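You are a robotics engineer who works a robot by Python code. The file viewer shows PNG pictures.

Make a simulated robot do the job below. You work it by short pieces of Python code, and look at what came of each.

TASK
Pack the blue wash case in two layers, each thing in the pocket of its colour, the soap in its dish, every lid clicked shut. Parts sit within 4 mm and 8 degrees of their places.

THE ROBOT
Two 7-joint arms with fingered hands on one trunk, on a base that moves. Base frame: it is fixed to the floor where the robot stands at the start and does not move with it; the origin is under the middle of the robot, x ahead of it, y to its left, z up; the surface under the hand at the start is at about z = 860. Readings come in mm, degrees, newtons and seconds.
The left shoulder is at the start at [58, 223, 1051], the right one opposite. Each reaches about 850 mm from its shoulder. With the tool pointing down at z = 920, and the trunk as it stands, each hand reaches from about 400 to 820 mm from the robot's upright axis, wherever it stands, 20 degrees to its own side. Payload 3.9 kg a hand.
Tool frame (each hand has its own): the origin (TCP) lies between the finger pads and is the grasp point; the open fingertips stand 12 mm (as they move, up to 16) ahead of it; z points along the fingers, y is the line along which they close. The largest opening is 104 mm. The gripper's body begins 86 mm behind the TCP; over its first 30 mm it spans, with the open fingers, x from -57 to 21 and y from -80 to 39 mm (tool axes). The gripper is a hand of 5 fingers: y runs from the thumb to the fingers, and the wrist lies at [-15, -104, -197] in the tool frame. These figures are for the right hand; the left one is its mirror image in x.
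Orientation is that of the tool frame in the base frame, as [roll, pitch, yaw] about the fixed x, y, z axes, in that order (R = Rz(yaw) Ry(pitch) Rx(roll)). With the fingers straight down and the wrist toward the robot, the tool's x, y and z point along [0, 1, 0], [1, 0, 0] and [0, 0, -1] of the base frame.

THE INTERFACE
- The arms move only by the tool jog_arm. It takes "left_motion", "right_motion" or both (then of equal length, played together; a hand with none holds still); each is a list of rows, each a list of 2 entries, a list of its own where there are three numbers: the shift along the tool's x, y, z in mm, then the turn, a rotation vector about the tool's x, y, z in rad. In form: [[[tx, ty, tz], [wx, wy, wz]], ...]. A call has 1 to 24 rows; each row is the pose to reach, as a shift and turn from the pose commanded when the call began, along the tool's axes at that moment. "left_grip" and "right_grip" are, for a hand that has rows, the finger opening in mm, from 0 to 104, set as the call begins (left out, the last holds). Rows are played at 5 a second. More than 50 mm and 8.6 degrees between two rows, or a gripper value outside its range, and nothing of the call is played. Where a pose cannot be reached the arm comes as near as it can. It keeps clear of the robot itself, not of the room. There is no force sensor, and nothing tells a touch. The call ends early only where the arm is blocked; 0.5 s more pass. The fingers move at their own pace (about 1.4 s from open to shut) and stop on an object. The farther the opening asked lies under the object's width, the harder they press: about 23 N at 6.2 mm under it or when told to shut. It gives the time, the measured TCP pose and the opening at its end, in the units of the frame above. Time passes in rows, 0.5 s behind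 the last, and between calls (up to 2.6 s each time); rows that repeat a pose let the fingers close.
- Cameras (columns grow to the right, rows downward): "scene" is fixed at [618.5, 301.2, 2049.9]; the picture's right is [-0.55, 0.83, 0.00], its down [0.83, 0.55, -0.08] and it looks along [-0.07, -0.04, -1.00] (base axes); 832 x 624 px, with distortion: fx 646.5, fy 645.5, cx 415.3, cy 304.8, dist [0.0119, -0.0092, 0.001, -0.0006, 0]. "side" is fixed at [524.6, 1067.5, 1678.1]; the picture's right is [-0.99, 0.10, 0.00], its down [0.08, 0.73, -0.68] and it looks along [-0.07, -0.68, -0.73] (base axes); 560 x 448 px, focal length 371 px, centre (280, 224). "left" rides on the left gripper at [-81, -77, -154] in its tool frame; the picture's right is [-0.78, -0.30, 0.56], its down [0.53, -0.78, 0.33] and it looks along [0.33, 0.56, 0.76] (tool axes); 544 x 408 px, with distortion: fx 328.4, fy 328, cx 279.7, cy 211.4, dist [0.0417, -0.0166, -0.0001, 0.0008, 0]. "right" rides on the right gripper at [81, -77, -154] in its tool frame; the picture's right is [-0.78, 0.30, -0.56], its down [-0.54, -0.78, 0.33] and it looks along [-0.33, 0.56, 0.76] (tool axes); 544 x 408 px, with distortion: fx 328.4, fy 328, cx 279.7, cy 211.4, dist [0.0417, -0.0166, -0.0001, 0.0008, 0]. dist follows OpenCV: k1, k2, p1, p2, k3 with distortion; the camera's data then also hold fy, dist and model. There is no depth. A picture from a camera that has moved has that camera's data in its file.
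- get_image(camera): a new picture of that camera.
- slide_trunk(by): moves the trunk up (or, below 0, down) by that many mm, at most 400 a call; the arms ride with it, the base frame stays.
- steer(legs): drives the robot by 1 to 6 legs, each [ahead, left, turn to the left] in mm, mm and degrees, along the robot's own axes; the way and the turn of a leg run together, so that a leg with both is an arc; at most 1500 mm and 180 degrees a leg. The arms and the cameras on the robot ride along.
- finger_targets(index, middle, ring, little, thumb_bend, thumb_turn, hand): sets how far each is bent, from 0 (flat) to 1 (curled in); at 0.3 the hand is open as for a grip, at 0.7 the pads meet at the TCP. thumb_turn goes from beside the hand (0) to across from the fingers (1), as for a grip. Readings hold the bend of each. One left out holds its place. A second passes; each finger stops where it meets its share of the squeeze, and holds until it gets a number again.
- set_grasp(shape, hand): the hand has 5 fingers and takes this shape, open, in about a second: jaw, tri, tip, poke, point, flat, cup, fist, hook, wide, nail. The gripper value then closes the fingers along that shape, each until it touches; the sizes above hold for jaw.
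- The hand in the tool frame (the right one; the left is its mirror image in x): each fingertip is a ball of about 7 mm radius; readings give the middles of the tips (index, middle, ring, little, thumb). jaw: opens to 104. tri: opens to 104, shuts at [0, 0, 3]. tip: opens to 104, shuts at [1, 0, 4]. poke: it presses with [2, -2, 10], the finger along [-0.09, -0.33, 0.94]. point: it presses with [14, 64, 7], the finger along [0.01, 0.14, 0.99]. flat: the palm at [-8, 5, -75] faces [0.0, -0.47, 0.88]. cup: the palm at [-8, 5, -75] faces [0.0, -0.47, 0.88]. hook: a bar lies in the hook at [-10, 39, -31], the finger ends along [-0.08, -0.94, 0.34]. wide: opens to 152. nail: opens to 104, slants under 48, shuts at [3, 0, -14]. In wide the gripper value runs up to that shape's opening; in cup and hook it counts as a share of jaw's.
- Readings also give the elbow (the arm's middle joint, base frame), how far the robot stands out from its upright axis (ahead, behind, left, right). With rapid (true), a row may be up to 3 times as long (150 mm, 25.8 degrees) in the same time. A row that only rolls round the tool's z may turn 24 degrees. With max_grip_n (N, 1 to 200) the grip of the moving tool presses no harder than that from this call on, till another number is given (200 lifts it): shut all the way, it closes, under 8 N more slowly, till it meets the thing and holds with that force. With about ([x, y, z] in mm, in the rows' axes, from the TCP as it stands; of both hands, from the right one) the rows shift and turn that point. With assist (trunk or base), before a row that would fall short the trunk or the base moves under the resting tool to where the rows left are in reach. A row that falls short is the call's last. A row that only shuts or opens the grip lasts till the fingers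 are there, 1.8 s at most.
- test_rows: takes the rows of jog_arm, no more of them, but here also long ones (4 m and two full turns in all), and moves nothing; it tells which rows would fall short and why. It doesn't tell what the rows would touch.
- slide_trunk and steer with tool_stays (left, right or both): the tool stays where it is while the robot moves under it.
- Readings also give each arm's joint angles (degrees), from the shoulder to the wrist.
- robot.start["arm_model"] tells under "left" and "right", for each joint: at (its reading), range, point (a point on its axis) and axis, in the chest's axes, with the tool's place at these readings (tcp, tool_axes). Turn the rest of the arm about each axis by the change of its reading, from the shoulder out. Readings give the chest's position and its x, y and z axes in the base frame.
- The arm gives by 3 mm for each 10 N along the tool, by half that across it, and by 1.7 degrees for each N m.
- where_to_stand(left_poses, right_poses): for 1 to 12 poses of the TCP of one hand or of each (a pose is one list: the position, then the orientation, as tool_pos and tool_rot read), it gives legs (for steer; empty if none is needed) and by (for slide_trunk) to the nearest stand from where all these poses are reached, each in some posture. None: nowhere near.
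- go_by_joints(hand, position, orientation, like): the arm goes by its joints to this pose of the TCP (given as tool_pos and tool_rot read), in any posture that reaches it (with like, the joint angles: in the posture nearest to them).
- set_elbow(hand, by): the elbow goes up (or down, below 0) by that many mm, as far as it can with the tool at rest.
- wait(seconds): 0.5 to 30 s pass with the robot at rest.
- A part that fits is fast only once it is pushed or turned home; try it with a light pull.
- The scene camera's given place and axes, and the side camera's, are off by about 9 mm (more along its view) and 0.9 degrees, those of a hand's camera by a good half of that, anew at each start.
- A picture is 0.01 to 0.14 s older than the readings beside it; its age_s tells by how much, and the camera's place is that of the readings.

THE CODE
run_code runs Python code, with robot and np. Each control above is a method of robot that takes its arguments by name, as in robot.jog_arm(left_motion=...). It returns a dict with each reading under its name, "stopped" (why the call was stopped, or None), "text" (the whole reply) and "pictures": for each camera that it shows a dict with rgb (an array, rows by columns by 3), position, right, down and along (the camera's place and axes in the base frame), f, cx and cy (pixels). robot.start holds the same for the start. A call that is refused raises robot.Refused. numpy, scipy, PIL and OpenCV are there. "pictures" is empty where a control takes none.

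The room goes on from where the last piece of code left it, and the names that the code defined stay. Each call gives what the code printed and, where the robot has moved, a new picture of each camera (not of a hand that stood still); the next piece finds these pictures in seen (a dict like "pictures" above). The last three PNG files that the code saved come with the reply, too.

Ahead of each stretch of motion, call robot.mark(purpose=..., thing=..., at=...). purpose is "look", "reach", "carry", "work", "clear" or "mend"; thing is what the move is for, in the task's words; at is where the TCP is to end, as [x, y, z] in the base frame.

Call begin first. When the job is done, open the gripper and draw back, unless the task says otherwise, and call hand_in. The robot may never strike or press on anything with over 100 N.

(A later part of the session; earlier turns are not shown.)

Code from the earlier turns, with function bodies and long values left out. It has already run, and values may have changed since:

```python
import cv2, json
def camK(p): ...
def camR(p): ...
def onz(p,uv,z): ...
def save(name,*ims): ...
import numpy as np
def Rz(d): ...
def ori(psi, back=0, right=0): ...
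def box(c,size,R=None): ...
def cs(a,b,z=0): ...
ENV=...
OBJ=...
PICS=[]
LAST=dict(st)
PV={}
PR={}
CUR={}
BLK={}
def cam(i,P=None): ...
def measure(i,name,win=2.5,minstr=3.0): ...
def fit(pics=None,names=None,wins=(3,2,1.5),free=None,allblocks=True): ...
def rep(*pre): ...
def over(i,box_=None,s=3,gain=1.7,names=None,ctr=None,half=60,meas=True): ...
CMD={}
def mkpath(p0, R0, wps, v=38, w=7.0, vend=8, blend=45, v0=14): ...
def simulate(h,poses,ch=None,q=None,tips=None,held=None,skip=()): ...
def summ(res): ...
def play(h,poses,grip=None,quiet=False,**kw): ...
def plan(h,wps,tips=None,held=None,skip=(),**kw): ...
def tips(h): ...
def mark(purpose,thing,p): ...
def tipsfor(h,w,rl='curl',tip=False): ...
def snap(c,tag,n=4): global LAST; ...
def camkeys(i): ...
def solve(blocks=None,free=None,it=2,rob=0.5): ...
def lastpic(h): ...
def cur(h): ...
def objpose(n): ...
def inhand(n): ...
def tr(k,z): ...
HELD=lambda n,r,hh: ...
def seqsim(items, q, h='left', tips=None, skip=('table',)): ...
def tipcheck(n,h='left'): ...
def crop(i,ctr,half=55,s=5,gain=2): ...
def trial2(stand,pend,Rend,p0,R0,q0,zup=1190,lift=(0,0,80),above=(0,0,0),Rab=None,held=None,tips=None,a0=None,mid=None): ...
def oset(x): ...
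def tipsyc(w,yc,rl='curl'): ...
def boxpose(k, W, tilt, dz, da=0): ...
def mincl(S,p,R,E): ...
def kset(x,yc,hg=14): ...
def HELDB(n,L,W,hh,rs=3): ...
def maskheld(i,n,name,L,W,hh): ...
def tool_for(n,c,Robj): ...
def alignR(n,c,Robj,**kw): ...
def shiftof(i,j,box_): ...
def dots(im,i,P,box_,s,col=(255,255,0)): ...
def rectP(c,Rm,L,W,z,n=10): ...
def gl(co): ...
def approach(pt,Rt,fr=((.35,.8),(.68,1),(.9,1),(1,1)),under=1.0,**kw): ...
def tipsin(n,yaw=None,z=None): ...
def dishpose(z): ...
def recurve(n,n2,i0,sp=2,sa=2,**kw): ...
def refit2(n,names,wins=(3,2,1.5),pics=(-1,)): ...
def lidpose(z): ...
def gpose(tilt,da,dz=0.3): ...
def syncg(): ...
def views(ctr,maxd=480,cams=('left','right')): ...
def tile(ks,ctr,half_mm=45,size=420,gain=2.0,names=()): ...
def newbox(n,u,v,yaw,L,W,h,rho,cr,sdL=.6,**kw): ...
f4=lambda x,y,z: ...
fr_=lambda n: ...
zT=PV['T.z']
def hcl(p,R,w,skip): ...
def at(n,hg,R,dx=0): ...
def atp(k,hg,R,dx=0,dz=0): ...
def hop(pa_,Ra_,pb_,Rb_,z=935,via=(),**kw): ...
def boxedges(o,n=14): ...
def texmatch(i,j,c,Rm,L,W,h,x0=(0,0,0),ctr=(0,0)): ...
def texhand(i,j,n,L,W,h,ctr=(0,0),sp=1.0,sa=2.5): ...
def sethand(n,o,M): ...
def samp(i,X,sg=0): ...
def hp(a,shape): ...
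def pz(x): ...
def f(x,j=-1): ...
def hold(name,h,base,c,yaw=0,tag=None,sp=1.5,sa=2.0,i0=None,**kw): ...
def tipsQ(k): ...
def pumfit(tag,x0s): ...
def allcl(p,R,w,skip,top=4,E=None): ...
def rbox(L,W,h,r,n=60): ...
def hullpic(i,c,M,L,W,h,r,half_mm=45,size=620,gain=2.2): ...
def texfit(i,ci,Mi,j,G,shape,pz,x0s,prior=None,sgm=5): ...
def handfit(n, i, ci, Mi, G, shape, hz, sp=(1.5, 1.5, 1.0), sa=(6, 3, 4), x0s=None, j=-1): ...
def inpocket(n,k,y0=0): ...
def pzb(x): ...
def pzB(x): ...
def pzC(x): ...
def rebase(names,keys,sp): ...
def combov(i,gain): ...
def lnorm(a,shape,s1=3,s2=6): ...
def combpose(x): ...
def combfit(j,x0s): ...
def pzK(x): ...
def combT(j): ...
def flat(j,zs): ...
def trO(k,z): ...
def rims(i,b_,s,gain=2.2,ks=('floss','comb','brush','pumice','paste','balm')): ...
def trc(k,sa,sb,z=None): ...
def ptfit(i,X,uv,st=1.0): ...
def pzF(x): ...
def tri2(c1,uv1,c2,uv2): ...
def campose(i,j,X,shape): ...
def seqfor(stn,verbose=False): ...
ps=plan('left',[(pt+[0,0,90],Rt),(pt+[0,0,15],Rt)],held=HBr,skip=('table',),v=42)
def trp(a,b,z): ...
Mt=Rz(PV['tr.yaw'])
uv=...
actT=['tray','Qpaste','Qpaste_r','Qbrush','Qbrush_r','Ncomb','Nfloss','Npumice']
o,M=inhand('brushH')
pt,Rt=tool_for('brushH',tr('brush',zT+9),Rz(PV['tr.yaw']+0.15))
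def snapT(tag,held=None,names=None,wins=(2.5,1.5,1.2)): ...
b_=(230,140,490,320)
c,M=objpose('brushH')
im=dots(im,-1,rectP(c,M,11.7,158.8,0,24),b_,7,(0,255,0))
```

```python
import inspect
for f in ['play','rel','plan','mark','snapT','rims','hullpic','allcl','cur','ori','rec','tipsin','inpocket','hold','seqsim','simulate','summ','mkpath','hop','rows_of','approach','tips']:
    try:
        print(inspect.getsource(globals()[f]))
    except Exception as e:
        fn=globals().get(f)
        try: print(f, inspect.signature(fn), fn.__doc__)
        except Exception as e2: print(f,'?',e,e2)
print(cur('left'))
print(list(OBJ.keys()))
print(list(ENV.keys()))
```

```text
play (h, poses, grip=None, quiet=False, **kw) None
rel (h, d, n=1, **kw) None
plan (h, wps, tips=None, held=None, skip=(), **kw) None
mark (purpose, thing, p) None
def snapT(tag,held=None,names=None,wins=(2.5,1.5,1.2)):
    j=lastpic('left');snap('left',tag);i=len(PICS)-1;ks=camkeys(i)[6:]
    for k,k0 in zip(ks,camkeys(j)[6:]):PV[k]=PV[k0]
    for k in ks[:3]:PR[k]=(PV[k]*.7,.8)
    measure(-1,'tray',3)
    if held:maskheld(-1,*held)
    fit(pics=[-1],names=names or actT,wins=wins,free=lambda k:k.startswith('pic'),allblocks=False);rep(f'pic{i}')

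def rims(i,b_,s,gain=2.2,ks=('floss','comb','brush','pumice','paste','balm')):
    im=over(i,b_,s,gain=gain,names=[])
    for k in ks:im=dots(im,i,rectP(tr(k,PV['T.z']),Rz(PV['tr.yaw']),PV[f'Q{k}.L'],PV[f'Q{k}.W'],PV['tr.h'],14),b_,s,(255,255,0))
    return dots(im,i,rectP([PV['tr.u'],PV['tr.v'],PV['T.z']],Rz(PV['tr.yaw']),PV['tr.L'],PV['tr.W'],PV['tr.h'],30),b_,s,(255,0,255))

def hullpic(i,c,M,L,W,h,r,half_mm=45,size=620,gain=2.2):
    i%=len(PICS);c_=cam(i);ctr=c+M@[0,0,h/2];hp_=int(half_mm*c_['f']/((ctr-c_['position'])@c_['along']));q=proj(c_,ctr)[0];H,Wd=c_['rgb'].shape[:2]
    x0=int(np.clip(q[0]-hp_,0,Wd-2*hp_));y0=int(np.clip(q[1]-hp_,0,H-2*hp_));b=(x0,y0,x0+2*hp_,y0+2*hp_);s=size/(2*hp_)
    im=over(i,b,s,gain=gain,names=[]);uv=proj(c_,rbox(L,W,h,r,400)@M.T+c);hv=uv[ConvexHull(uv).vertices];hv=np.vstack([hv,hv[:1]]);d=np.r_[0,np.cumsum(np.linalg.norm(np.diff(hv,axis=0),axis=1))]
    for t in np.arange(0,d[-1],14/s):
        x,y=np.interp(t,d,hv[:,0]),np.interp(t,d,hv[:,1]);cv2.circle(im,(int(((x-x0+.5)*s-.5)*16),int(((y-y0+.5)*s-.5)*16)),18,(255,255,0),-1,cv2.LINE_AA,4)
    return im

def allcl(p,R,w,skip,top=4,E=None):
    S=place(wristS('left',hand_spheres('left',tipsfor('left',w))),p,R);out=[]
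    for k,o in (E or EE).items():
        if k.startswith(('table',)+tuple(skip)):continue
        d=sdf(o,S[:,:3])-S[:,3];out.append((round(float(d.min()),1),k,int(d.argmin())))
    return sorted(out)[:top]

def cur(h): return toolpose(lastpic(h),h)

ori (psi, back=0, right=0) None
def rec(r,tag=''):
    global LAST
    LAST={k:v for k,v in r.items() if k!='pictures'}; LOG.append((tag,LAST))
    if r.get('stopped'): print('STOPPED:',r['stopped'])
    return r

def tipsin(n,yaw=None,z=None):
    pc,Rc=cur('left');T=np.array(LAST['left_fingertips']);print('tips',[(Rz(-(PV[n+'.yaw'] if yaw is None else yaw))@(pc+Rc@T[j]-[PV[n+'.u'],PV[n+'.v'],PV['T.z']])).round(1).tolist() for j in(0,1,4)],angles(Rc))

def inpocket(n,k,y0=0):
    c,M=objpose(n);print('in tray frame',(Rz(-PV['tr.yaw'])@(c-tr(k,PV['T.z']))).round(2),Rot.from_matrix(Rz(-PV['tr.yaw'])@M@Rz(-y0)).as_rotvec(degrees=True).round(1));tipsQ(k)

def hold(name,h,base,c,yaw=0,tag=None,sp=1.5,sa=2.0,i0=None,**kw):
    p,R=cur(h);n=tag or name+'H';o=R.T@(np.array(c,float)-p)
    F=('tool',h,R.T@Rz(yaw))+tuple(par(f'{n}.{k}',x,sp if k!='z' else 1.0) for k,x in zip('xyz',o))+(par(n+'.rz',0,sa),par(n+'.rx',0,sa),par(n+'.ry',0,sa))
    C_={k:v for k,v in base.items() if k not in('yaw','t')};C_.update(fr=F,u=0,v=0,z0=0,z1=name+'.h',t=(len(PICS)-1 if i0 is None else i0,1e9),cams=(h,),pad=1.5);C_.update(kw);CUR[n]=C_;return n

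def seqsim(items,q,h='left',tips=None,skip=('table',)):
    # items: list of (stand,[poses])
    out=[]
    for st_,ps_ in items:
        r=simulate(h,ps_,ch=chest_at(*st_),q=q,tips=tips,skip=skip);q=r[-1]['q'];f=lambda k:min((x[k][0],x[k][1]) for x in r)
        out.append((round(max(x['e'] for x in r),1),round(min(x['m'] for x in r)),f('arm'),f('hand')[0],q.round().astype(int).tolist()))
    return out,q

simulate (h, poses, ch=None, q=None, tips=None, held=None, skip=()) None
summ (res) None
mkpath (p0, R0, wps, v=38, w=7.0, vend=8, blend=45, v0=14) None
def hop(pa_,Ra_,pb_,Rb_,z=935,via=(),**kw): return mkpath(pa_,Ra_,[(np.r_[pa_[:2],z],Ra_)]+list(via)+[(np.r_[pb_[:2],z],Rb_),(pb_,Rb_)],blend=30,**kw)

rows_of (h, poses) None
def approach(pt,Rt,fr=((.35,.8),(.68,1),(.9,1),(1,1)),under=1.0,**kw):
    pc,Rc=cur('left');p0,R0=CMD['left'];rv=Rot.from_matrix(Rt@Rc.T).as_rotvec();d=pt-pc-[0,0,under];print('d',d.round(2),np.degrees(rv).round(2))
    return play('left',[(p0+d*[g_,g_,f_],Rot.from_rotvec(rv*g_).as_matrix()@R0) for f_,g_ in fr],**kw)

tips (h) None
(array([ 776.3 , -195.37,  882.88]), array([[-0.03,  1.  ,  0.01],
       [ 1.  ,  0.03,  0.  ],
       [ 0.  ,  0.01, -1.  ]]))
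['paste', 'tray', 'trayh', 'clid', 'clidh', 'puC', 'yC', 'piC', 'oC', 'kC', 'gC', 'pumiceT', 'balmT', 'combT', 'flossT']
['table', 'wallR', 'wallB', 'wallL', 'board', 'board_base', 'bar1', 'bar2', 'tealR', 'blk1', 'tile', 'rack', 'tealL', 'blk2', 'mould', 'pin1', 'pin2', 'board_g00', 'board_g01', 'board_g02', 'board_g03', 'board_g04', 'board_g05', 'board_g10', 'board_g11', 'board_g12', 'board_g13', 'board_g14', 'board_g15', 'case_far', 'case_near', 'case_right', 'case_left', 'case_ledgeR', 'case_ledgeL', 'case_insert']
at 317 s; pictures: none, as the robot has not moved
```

```python
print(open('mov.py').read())
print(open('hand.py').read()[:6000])
inpocket('brushH','brush',0)
print(LAST['left_opening'] if 'left_opening' in LAST else LAST.keys())
print(CMD['left'])
```

```text
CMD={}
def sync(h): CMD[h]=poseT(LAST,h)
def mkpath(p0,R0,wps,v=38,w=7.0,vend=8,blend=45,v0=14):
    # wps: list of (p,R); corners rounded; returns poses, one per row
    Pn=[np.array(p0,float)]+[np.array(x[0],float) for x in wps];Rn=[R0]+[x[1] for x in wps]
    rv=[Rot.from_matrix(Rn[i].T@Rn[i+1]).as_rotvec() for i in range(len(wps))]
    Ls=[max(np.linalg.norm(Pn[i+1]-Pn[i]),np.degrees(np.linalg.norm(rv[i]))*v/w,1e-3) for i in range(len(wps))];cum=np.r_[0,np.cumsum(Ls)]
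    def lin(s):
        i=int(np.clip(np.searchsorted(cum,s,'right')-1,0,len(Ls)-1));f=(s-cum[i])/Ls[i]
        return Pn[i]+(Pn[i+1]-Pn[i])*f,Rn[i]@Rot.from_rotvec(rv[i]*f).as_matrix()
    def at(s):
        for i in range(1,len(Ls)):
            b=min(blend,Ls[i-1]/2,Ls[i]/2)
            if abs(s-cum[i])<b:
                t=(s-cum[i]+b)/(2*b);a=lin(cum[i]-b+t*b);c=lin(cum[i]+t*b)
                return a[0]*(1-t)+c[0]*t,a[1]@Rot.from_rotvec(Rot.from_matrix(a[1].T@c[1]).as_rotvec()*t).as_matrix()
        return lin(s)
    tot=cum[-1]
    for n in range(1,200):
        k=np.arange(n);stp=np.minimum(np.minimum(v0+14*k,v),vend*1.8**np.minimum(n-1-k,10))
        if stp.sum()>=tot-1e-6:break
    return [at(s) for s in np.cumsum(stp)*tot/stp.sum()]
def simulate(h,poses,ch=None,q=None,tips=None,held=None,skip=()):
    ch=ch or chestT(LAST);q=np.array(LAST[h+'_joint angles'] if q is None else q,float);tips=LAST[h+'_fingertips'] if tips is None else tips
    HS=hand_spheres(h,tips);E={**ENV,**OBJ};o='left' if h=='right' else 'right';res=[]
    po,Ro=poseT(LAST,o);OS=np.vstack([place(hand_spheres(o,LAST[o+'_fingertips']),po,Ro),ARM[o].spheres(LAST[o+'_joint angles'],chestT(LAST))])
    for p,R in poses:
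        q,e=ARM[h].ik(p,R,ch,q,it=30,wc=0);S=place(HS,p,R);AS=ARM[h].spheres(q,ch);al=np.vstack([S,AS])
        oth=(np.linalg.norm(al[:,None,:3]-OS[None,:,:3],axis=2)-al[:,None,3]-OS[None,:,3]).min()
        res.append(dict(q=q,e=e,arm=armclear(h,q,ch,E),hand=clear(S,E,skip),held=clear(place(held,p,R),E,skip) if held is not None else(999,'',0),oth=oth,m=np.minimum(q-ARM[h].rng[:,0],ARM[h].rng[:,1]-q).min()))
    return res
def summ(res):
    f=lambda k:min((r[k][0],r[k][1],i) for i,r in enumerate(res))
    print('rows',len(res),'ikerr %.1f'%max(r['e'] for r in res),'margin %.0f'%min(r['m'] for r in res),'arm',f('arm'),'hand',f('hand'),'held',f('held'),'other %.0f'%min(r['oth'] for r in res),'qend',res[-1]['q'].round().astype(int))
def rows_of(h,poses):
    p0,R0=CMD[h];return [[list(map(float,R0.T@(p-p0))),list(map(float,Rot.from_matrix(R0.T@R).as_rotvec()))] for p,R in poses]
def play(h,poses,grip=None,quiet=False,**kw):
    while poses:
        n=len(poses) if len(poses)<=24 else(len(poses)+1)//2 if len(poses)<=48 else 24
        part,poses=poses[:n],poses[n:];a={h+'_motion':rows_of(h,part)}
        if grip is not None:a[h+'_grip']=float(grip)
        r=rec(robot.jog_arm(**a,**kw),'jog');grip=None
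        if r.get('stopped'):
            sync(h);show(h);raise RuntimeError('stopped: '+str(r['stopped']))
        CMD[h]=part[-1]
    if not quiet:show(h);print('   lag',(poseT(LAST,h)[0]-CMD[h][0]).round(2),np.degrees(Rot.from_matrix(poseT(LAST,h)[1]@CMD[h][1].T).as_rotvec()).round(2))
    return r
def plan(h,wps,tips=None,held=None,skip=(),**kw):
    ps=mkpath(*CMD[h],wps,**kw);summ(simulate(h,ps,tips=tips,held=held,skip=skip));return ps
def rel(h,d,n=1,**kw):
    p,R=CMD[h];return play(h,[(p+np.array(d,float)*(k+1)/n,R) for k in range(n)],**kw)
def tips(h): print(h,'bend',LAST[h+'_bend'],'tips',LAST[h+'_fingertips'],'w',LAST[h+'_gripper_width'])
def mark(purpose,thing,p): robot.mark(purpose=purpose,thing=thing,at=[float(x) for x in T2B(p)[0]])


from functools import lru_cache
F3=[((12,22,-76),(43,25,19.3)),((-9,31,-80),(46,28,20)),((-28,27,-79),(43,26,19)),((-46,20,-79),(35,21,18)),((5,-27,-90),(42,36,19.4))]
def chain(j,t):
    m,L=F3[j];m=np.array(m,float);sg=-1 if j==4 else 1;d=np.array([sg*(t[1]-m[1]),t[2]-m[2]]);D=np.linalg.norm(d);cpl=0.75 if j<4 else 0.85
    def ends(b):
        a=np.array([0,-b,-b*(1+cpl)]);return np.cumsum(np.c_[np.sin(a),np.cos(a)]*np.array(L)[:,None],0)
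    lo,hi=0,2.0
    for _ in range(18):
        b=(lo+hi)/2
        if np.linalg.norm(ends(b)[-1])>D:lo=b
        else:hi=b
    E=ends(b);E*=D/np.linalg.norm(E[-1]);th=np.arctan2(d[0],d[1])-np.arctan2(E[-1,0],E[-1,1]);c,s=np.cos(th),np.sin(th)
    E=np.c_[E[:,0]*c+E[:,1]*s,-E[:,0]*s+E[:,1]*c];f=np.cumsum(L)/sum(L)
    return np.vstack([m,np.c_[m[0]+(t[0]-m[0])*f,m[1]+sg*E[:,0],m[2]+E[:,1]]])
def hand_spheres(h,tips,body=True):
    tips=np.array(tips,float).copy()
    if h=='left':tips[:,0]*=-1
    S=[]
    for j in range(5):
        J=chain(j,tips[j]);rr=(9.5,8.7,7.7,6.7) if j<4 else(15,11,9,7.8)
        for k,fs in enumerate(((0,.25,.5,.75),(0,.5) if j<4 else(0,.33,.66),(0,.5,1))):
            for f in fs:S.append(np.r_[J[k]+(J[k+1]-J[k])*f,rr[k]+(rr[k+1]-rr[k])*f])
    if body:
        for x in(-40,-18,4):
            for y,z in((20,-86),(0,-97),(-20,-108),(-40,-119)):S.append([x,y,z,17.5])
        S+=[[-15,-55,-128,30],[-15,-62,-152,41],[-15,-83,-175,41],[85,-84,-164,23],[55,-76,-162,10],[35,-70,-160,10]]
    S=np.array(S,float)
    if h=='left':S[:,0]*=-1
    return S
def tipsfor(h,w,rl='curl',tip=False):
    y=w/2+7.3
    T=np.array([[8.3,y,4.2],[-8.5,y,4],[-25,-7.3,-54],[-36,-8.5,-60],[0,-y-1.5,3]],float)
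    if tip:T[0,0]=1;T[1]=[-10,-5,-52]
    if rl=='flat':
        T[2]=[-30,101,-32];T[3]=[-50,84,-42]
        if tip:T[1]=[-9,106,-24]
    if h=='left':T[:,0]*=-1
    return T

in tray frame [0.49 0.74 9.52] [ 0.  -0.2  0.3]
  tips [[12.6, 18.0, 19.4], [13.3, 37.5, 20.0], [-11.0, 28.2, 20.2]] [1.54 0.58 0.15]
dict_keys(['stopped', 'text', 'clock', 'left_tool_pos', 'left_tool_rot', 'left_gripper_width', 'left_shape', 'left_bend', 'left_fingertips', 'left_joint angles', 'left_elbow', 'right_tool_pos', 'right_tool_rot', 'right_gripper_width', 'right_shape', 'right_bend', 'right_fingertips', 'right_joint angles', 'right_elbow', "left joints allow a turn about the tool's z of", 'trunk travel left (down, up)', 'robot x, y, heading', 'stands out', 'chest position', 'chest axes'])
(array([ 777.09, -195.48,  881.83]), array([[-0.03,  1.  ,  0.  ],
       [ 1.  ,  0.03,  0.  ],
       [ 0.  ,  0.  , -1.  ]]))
at 317 s; pictures: none, as the robot has not moved
```

```python
mark('clear','toothbrush',CMD['left'][0])
p,R=CMD['left']
play('left',[(p,R),(p,R)],grip=18)
tips('left')
snapT('brush_released',names=['tray','Qpaste','Qpaste_r','Ncomb','Nfloss','Npumice'])
i=len(PICS)-1
print({k:round(PV[k],2) for k in PV if k.startswith(('brush.','Qbrush.'))})
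c=tr('brush',PV['T.z']+3.7)
im=hullpic(i,c,Rz(PV['tr.yaw']),PV['brush.L'] if 'brush.L' in PV else 9.5,PV['brush.W'] if 'brush.W' in PV else 150,8,2,half_mm=85,size=1100)
save(im,'a.png')
```

```text
left p [ 778.5 -196.2  883.2] ang [1.7 0.6 0.1] w 17.5 q [  82   45 -112   79   53  -77  120] elb [ 718.   82. 1222.] clr (59.8, 'board', 3)
   lag [ 1.39 -0.7   1.37] [ 0.09 -0.35  0.14]
left bend [0.64, 0.65, 1.0, 1.0, 0.62, 1.0] tips [[-9.9, 13.2, 4.7], [8.5, 13.8, 3.7], [24.3, -4.1, -65.1], [36.7, -5.5, -70.3], [-0.3, -18.1, 2.6]] w 17.5
pic159.0=0.65(0.32) 1=1.34(0.22) 2=-1.23(0.28) 3=-0.09(0.06) 4=-0.02(0.07) 5=-0.18(0.04)
{'Qbrush.a': np.float64(-45.02), 'Qbrush.b': np.float64(-0.11), 'Qbrush.L': np.float64(15.7), 'Qbrush.W': np.float64(162.82), 'brush.h': 11.5}
Traceback (most recent call last):
  File "code281", line 10, in <module>
    save(im,'a.png')
    ~~~~^^^^^^^^^^^^
  File "code8", line 19, in save
    H=max(i.shape[0] for i in ims)
  File "code8", line 19, in <genexpr>
    H=max(i.shape[0] for i in ims)
          ^^^^^^^
AttributeError: 'str' object has no attribute 'shape'
at 319 s; pictures: scene, left, side
```

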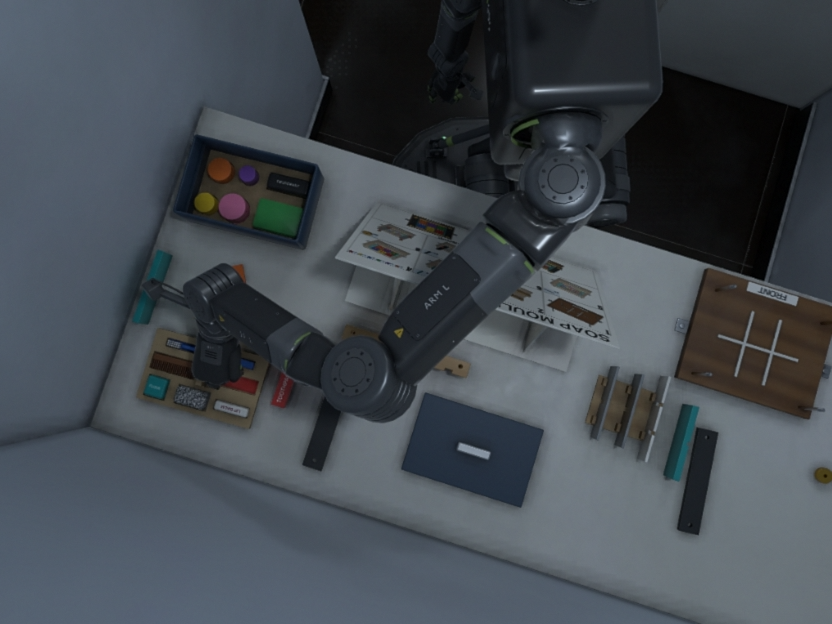

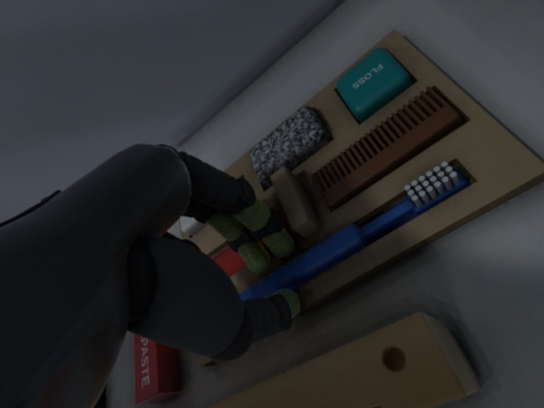

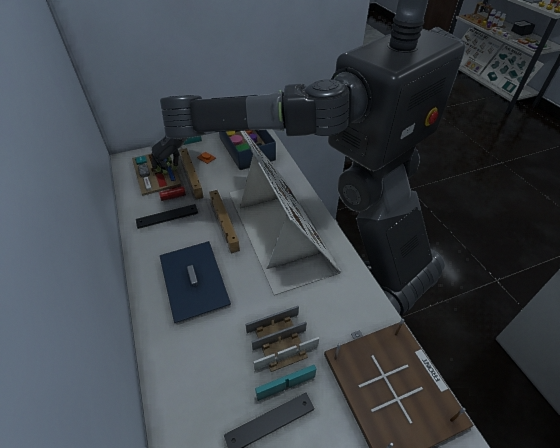

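```python
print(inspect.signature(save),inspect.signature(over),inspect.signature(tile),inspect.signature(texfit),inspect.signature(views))
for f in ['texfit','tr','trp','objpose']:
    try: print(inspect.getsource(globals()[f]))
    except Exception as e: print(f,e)
b_=(220,130,500,330)
save('a.png',rims(158,b_,3.4,gain=2.4),rims(159,b_,3.4,gain=2.4))
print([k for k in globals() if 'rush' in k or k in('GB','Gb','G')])
```

```text
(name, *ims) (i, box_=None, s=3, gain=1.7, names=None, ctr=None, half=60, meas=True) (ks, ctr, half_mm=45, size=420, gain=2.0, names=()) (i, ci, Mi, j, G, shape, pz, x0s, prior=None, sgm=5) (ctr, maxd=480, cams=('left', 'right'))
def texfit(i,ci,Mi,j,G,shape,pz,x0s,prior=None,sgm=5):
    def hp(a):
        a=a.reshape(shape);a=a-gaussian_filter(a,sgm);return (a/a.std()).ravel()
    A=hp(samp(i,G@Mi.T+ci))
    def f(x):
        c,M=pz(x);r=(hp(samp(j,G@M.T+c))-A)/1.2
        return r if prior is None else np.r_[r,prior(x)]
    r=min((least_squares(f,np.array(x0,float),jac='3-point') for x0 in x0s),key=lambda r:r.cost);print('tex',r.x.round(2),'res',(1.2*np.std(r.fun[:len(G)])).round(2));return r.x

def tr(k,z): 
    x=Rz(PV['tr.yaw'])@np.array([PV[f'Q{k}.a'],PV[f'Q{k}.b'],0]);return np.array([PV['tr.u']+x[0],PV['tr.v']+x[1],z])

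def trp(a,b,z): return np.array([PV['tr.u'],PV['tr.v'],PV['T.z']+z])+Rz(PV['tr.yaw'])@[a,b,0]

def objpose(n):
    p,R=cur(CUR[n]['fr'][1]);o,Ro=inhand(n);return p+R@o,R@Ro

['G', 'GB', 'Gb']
at 319 s; pictures: a.png
```

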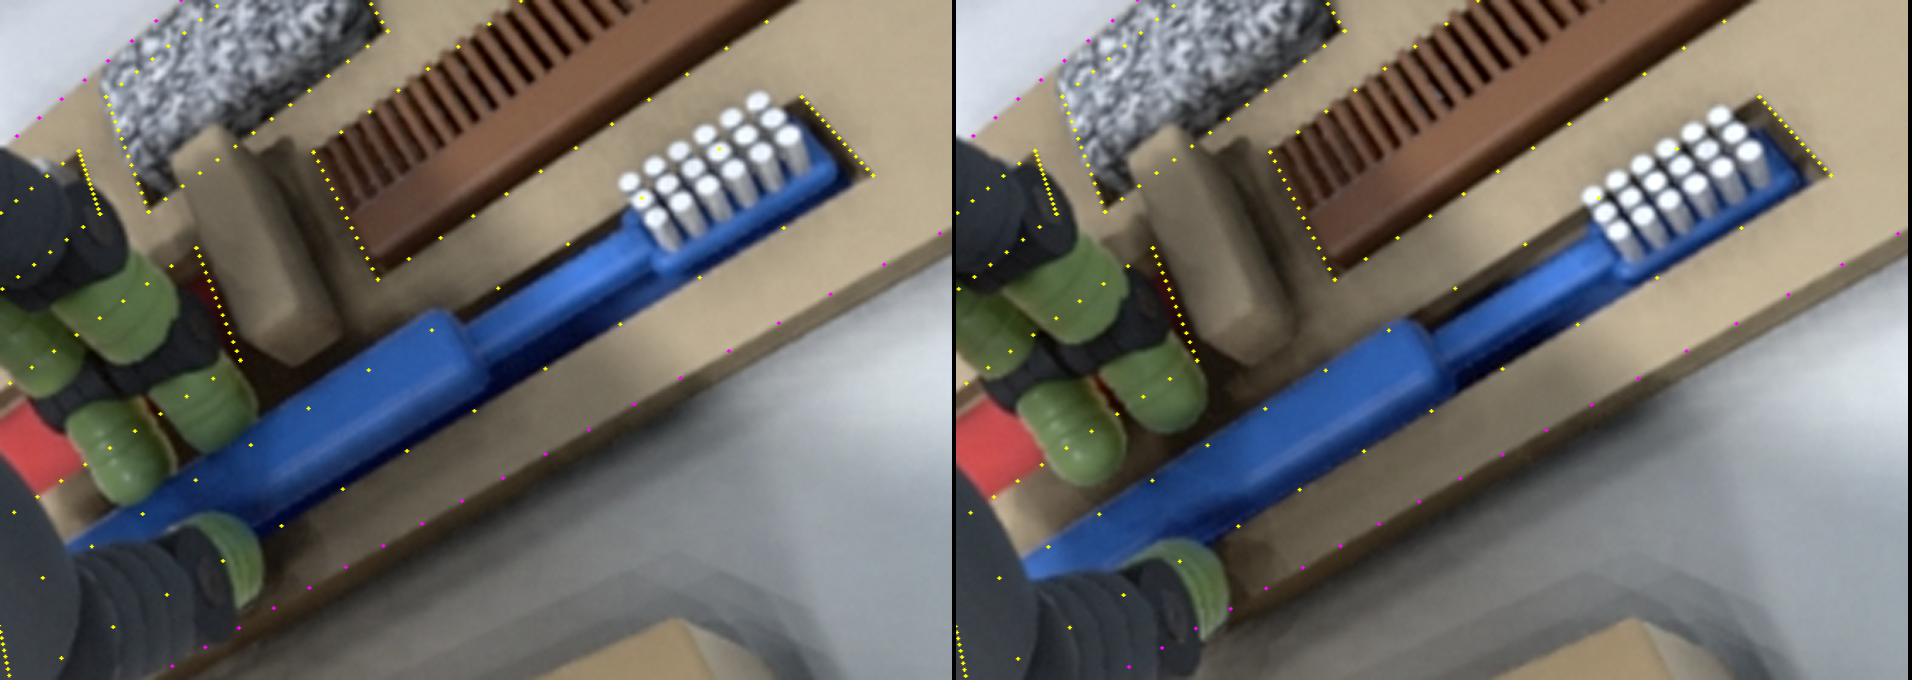

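```python
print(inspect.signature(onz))
def px(x,y,b=b_,s=3.4): return np.array([(x+.5)/s-.5+b[0],(y+.5)/s-.5+b[1]])
def ray(c,uv):
    a=onz(c,uv,0.);b=onz(c,uv,1.);return np.ravel(a),np.ravel(b)-np.ravel(a)
for nm,a,b,h in [('br1',(758,101),(762,117),19),('br2',(629,183),(636,196),19),('shoulder',(445,312),(455,320),9)]:
    try:
        X=np.ravel(onz(cam(158),px(*a),PV['T.z']+9.5+h))
        for dz in (3,5.8):
            Y=np.ravel(onz(cam(159),px(*b),X[2]-dz));print(nm,dz,(Rz(-PV['tr.yaw'])@(Y-X)).round(1))
    except Exception as e: print(e)
print({k:round(float(PV[k]),2) for k in PV if k.startswith(('th.','tr.','case.','paste.','clid.','Qpaste.'))})
print(CUR['th'])
print(OBJ['tray'],OBJ['trayh'],OBJ['combT'],OBJ['pumiceT'],OBJ['balmT'],OBJ['paste'],OBJ['clid'],OBJ['clidh'])
for k in ['Qcomb','Qpumice','Qbalm','Qfloss']: print(k,[round(float(PV[k+'.'+x]),1) for x in 'abLW'])
v=views(trp(-8.4,0,20));print(v)
```

```text
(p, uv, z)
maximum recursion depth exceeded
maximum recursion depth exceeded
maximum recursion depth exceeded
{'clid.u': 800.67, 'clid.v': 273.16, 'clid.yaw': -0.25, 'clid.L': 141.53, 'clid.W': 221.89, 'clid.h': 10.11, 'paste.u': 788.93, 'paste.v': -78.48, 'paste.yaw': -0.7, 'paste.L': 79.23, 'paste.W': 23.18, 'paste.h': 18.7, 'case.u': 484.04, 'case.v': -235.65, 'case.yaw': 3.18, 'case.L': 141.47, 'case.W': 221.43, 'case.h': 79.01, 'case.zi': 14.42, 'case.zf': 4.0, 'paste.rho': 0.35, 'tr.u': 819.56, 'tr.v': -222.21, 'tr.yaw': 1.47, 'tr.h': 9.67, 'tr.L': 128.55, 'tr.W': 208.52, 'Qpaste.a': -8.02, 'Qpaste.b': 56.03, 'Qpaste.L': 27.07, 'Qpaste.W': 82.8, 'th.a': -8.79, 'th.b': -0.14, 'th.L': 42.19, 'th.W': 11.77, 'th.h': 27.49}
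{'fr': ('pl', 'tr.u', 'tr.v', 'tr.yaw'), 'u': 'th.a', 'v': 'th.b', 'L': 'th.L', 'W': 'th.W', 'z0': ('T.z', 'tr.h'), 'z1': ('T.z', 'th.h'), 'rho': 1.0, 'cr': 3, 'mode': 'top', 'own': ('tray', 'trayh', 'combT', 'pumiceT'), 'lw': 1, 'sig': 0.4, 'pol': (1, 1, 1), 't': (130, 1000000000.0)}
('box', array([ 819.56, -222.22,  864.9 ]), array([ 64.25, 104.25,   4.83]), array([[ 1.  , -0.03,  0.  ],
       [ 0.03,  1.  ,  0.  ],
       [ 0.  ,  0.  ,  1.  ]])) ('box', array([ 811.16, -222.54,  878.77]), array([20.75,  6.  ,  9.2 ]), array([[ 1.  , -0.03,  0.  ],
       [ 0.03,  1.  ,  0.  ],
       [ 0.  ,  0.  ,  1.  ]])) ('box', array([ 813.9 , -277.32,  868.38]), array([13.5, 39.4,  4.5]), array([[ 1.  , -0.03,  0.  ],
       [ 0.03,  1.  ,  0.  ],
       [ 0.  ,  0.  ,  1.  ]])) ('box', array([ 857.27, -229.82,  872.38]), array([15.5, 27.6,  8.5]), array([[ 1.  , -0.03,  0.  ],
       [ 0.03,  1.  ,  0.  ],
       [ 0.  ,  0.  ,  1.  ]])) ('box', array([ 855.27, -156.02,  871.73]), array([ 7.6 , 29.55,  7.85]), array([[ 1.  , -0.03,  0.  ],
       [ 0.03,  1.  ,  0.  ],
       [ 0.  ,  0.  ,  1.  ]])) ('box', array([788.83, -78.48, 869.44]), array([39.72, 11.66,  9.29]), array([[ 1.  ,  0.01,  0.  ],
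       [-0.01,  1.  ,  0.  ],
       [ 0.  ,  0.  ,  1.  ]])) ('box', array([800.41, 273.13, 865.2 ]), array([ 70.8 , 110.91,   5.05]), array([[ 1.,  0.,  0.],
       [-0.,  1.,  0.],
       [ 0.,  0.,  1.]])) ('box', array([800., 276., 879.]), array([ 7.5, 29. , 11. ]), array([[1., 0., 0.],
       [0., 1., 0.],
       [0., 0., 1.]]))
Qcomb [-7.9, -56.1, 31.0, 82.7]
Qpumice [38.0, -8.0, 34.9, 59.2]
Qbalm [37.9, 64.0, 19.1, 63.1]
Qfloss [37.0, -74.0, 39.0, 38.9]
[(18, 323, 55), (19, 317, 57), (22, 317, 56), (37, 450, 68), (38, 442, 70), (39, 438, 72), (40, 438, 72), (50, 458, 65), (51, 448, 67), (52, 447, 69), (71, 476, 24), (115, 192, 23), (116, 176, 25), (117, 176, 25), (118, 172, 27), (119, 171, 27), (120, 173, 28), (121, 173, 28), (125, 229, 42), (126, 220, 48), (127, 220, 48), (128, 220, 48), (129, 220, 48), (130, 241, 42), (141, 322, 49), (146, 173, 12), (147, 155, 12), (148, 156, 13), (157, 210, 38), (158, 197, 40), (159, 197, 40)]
at 319 s; pictures: none, as the robot has not moved
```

```python
import os,re
print(os.listdir('.'))
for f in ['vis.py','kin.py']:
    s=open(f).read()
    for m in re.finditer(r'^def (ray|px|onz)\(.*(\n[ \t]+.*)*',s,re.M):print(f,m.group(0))
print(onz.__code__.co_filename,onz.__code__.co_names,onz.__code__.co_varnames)
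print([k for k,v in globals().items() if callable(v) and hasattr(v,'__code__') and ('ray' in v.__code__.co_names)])
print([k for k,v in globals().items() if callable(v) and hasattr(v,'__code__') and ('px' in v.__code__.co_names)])
import linecache
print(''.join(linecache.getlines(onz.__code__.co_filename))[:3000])
```

```text
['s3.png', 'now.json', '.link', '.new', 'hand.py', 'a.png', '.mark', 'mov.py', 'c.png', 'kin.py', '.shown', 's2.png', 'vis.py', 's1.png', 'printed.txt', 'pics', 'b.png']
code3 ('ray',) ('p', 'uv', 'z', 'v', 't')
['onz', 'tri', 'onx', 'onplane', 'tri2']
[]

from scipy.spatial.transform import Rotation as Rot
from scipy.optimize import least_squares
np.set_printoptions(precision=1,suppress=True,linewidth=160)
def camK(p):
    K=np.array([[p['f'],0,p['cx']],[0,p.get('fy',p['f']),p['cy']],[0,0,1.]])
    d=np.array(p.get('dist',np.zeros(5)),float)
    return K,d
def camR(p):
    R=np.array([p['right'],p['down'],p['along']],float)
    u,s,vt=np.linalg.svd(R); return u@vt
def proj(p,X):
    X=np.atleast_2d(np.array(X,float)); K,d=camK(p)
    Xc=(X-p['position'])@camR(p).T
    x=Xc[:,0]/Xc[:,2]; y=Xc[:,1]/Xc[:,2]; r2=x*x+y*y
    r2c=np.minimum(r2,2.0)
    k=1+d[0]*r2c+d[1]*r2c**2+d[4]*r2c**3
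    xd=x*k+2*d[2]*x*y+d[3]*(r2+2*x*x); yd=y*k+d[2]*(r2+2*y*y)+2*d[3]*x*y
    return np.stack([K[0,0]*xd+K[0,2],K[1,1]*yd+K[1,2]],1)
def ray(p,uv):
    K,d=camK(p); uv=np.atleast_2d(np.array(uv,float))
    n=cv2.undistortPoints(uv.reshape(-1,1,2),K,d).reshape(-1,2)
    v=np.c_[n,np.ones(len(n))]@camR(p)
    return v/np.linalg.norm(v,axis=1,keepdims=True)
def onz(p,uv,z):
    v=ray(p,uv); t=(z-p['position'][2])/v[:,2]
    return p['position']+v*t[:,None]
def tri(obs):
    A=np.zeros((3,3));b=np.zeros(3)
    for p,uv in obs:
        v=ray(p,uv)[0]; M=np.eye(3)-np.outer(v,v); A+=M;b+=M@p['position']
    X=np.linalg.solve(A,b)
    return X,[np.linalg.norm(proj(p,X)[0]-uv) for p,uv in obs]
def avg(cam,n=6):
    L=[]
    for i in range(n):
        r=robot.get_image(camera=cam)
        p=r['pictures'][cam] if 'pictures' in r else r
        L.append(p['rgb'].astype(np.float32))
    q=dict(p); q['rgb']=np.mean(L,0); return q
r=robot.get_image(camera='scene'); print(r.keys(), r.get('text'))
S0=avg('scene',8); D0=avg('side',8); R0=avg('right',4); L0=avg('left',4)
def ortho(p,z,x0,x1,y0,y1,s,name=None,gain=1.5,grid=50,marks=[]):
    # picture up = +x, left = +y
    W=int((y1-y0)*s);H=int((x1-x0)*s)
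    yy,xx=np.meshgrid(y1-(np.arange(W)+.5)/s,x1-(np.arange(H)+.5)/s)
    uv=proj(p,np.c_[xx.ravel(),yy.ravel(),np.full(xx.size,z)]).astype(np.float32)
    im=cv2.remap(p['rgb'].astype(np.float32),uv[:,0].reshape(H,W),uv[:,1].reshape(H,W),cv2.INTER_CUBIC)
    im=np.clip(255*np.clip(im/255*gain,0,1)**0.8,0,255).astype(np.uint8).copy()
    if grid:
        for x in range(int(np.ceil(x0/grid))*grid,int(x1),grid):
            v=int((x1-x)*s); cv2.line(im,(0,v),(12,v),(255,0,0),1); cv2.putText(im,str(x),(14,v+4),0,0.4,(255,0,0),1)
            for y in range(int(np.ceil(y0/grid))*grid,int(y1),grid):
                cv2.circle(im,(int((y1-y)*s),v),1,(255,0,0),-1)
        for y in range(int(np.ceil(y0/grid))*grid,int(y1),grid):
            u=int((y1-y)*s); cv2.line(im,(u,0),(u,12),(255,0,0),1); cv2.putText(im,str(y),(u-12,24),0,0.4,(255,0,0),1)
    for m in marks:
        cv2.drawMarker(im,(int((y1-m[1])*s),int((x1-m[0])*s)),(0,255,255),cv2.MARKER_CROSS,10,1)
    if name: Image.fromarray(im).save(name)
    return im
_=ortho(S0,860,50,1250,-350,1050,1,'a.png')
at 319 s; pictures: none, as the robot has not moved
```

```python
def ray(p,uv):
    K,d=camK(p); uv=np.atleast_2d(np.array(uv,float))
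    n=cv2.undistortPoints(uv.reshape(-1,1,2),K,d).reshape(-1,2)
    v=np.c_[n,np.ones(len(n))]@camR(p)
    return v/np.linalg.norm(v,axis=1,keepdims=True)
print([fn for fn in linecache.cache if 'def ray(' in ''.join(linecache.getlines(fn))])
for nm,a_,b2,h_ in [('br1',(758,101),(762,117),19),('br2',(629,183),(636,196),19),('shoulder',(445,312),(455,320),9)]:
    X_=np.ravel(onz(cam(158),px(*a_),PV['T.z']+9.5+h_))
    for dz in (3,5.8):
        Y_=np.ravel(onz(cam(159),px(*b2),X_[2]-dz));print(nm,dz,(Rz(-PV['tr.yaw'])@(Y_-X_)).round(1))
ctr=trp(-8.8,0,20)
save('a.png',tile([115,125,130,146],ctr,half_mm=35,size=470,gain=2.4))
save('b.png',tile([147,157,159,18],ctr,half_mm=35,size=470,gain=2.4))
```

```text
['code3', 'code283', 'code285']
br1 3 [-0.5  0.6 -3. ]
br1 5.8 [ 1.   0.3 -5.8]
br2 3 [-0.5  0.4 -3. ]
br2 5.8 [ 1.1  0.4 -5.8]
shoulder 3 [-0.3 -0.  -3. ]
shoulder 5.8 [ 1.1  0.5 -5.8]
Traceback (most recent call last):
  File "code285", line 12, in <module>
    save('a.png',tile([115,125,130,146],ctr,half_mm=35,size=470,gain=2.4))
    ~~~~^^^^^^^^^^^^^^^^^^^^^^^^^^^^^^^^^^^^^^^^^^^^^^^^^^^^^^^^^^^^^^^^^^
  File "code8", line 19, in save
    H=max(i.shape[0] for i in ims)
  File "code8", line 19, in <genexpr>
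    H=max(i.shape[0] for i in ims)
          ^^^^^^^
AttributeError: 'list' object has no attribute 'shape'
at 319 s; pictures: none, as the robot has not moved
```

```python
save('a.png',*tile([115,125,130,146],ctr,half_mm=35,size=470,gain=2.4))
save('b.png',*tile([147,157,159,18],ctr,half_mm=35,size=470,gain=2.4))
```

```text
at 319 s; pictures: a.png, b.png
```

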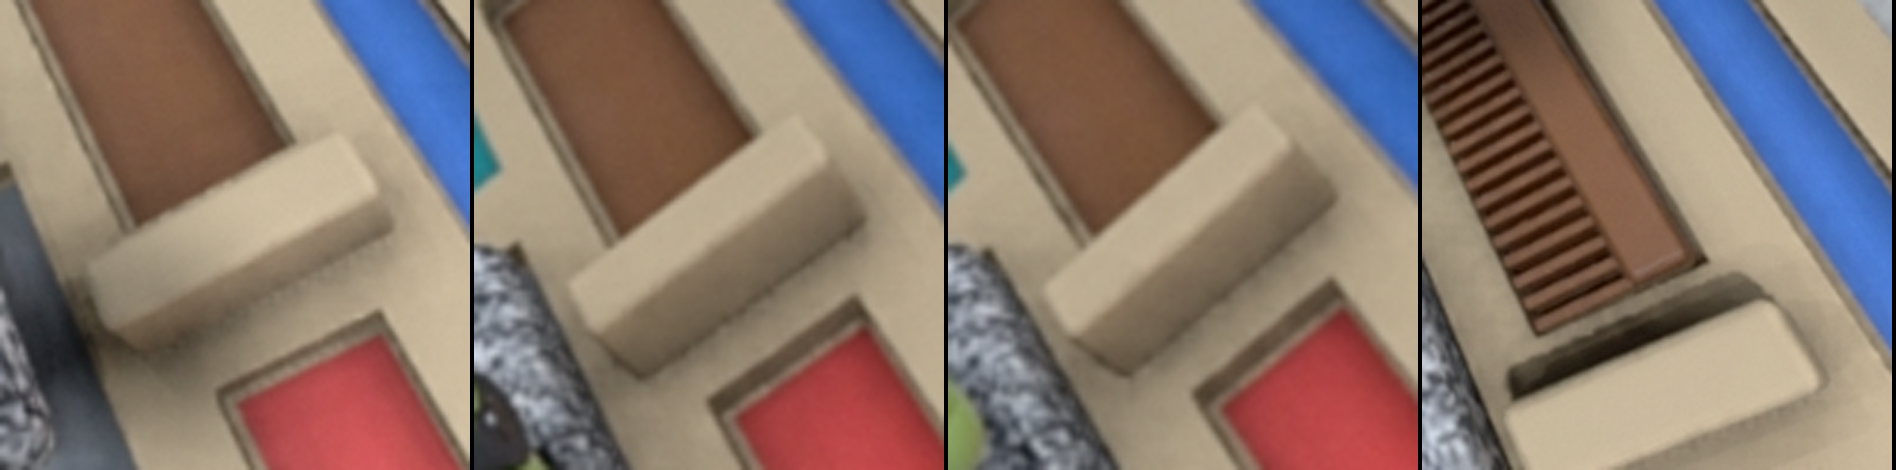

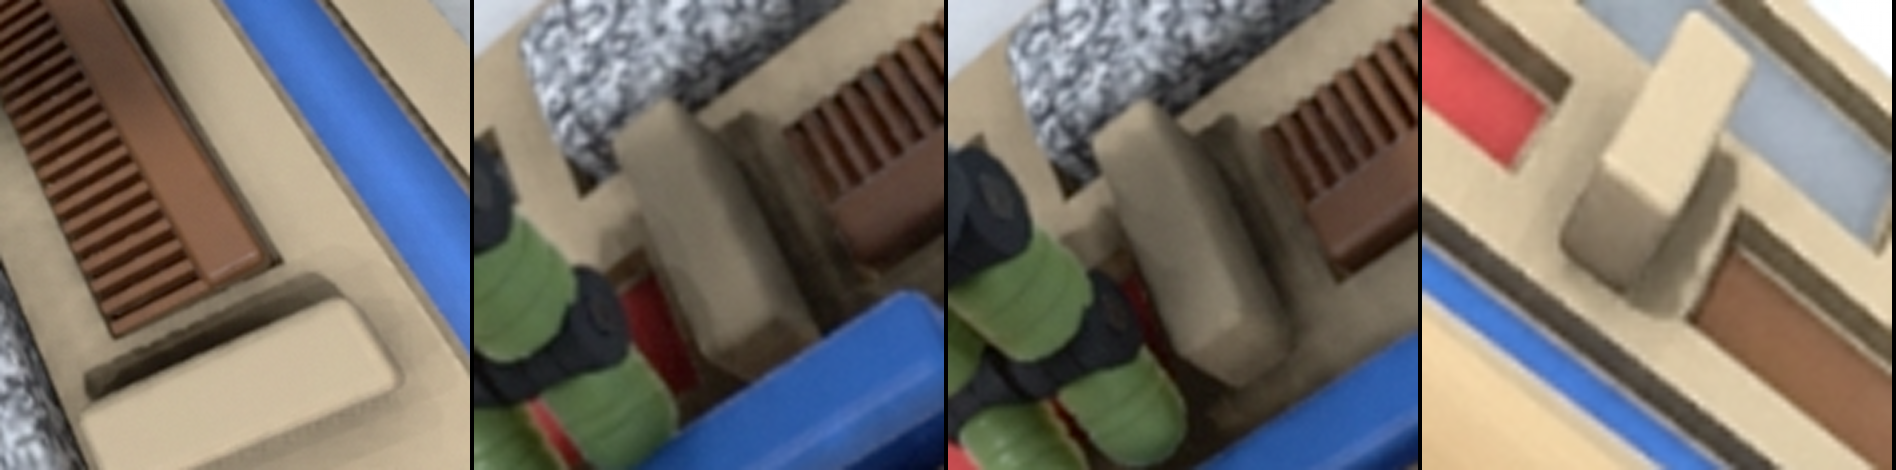

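```python
OBJ['brushT']=('box',tr('brush',PV['T.z']+3.7+5.5),np.array([5.5,79.4,5.5]),Rz(PV['tr.yaw']))
EE={**ENV,**OBJ}
a0=-3.0
Rg=ori(PV['tr.yaw']-90);pg=trp(a0,-0.14,25.7)
print(allcl(pg,Rg,22,('trayh',),6));print(allcl(pg,Rg,12,('trayh',),6))
p0,R0=CMD['left']
T_=tipsfor('left',22)
ps=plan('left',[(p0+[0,0,32],R0),(pg+[0,0,26],Rg),(pg+[0,0,18],Rg)],tips=T_,skip=('table',),blend=22)
q=simulate('left',ps)[-1]['q']
# carry
Rp=ori(PV['case.yaw']-90);pp=np.array(cs(a0,-0.14,0));pp[2]=PV['T.z']+43+25.7
print(cs(a0,0,43),pp)
for zc in (975,990):
    pc_=mkpath(pg,Rg,[(np.r_[pg[:2],zc],Rg),(np.r_[pp[:2],zc],Rp),(pp,Rp)],blend=30)
    res=simulate('left',pc_,q=q,tips=tipsfor('left',12),skip=('table','tray','comb','pumice','brush'));summ(res)
    print([ (r['arm'][0],r['arm'][1]) for r in res])
print(LAST['left_elbow'],LAST['chest position'],LAST['trunk travel left (down, up)'])
```

```text
[(2.0, 'combT', 8), (5.1, 'tray', 8), (9.8, 'pumiceT', 17), (22.3, 'brushT', 8), (24.5, 'flossT', 15), (28.5, 'balmT', 44)]
[(2.2, 'combT', 8), (5.1, 'tray', 8), (9.8, 'pumiceT', 17), (22.3, 'brushT', 8), (27.9, 'flossT', 15), (30.2, 'balmT', 44)]
rows 17 ikerr 0.0 margin 28 arm (62.7, 'board', 0) hand (7.3, 'trayh', 0) held (999, '', 0) other 336 qend [  81   57 -108   64  113  -29  -24]
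[ 480.87 -235.69   43.  ] [ 480.88 -235.83  928.77]
rows 16 ikerr 0.0 margin 26 arm (15.8, 'board', 15) hand (19.5, 'gC', 15) held (999, '', 0) other 336 qend [  90   39 -116  111   40  -51   79]
[(62.8, 'board'), (70.4, 'board'), (79.1, 'board'), (84.9, 'board'), (87.8, 'board'), (90.3, 'board'), (92.1, 'board'), (87.4, 'board'), (67.9, 'board'), (54.9, 'board'), (46.2, 'board'), (44.7, 'board'), (43.1, 'board'), (29.8, 'board'), (20.6, 'board'), (15.8, 'board')]
rows 16 ikerr 0.0 margin 27 arm (16.6, 'board', 15) hand (19.5, 'gC', 15) held (999, '', 0) other 336 qend [  90   39 -116  111   40  -51   79]
[(63.1, 'board'), (71.1, 'board'), (80.3, 'board'), (86.0, 'board'), (88.9, 'board'), (91.5, 'board'), (93.5, 'board'), (92.6, 'board'), (73.8, 'board'), (62.7, 'board'), (55.8, 'board'), (56.3, 'board'), (48.3, 'board'), (31.6, 'board'), (21.8, 'board'), (16.6, 'board')]
[667.9, 276.7, 1221.5] [146.4, 242.6, 1262.5] [-376.0, 15.0]
at 319 s; pictures: none, as the robot has not moved
```

```python
mark('reach','tray',pg)
play('left',ps,grip=23)
tips('left')
snapT('over_handle',names=['tray','Qpaste','Qpaste_r','Ncomb','Nfloss','Npumice'])
i=len(PICS)-1
save('a.png',rims(i,(0,0,544,408),3.2,gain=2.0))
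```

```text
left p [ 816.7 -221.8  904.3] ang [-88.4  -0.1   0. ] w 24.3 q [  81   58 -107   65  110  -30  -22] elb [ 744.  145. 1226.] clr (64.2, 'board', 3)
   lag [0.13 0.62 0.53] [0.1  0.   0.13]
left bend [0.61, 0.61, 0.95, 0.96, 0.6, 1.0] tips [[-9.4, 18.9, 5.0], [9.6, 19.1, 3.3], [24.6, -7.1, -55.3], [35.7, -8.1, -62.1], [-0.2, -20.2, 3.2]] w 24.3
pic160.0=0.76(0.26) 1=-2.04(0.28) 2=0.59(0.27) 3=-0.10(0.06) 4=-0.05(0.06) 5=-0.09(0.05)
at 323 s; pictures: scene, left, side, a.png
```

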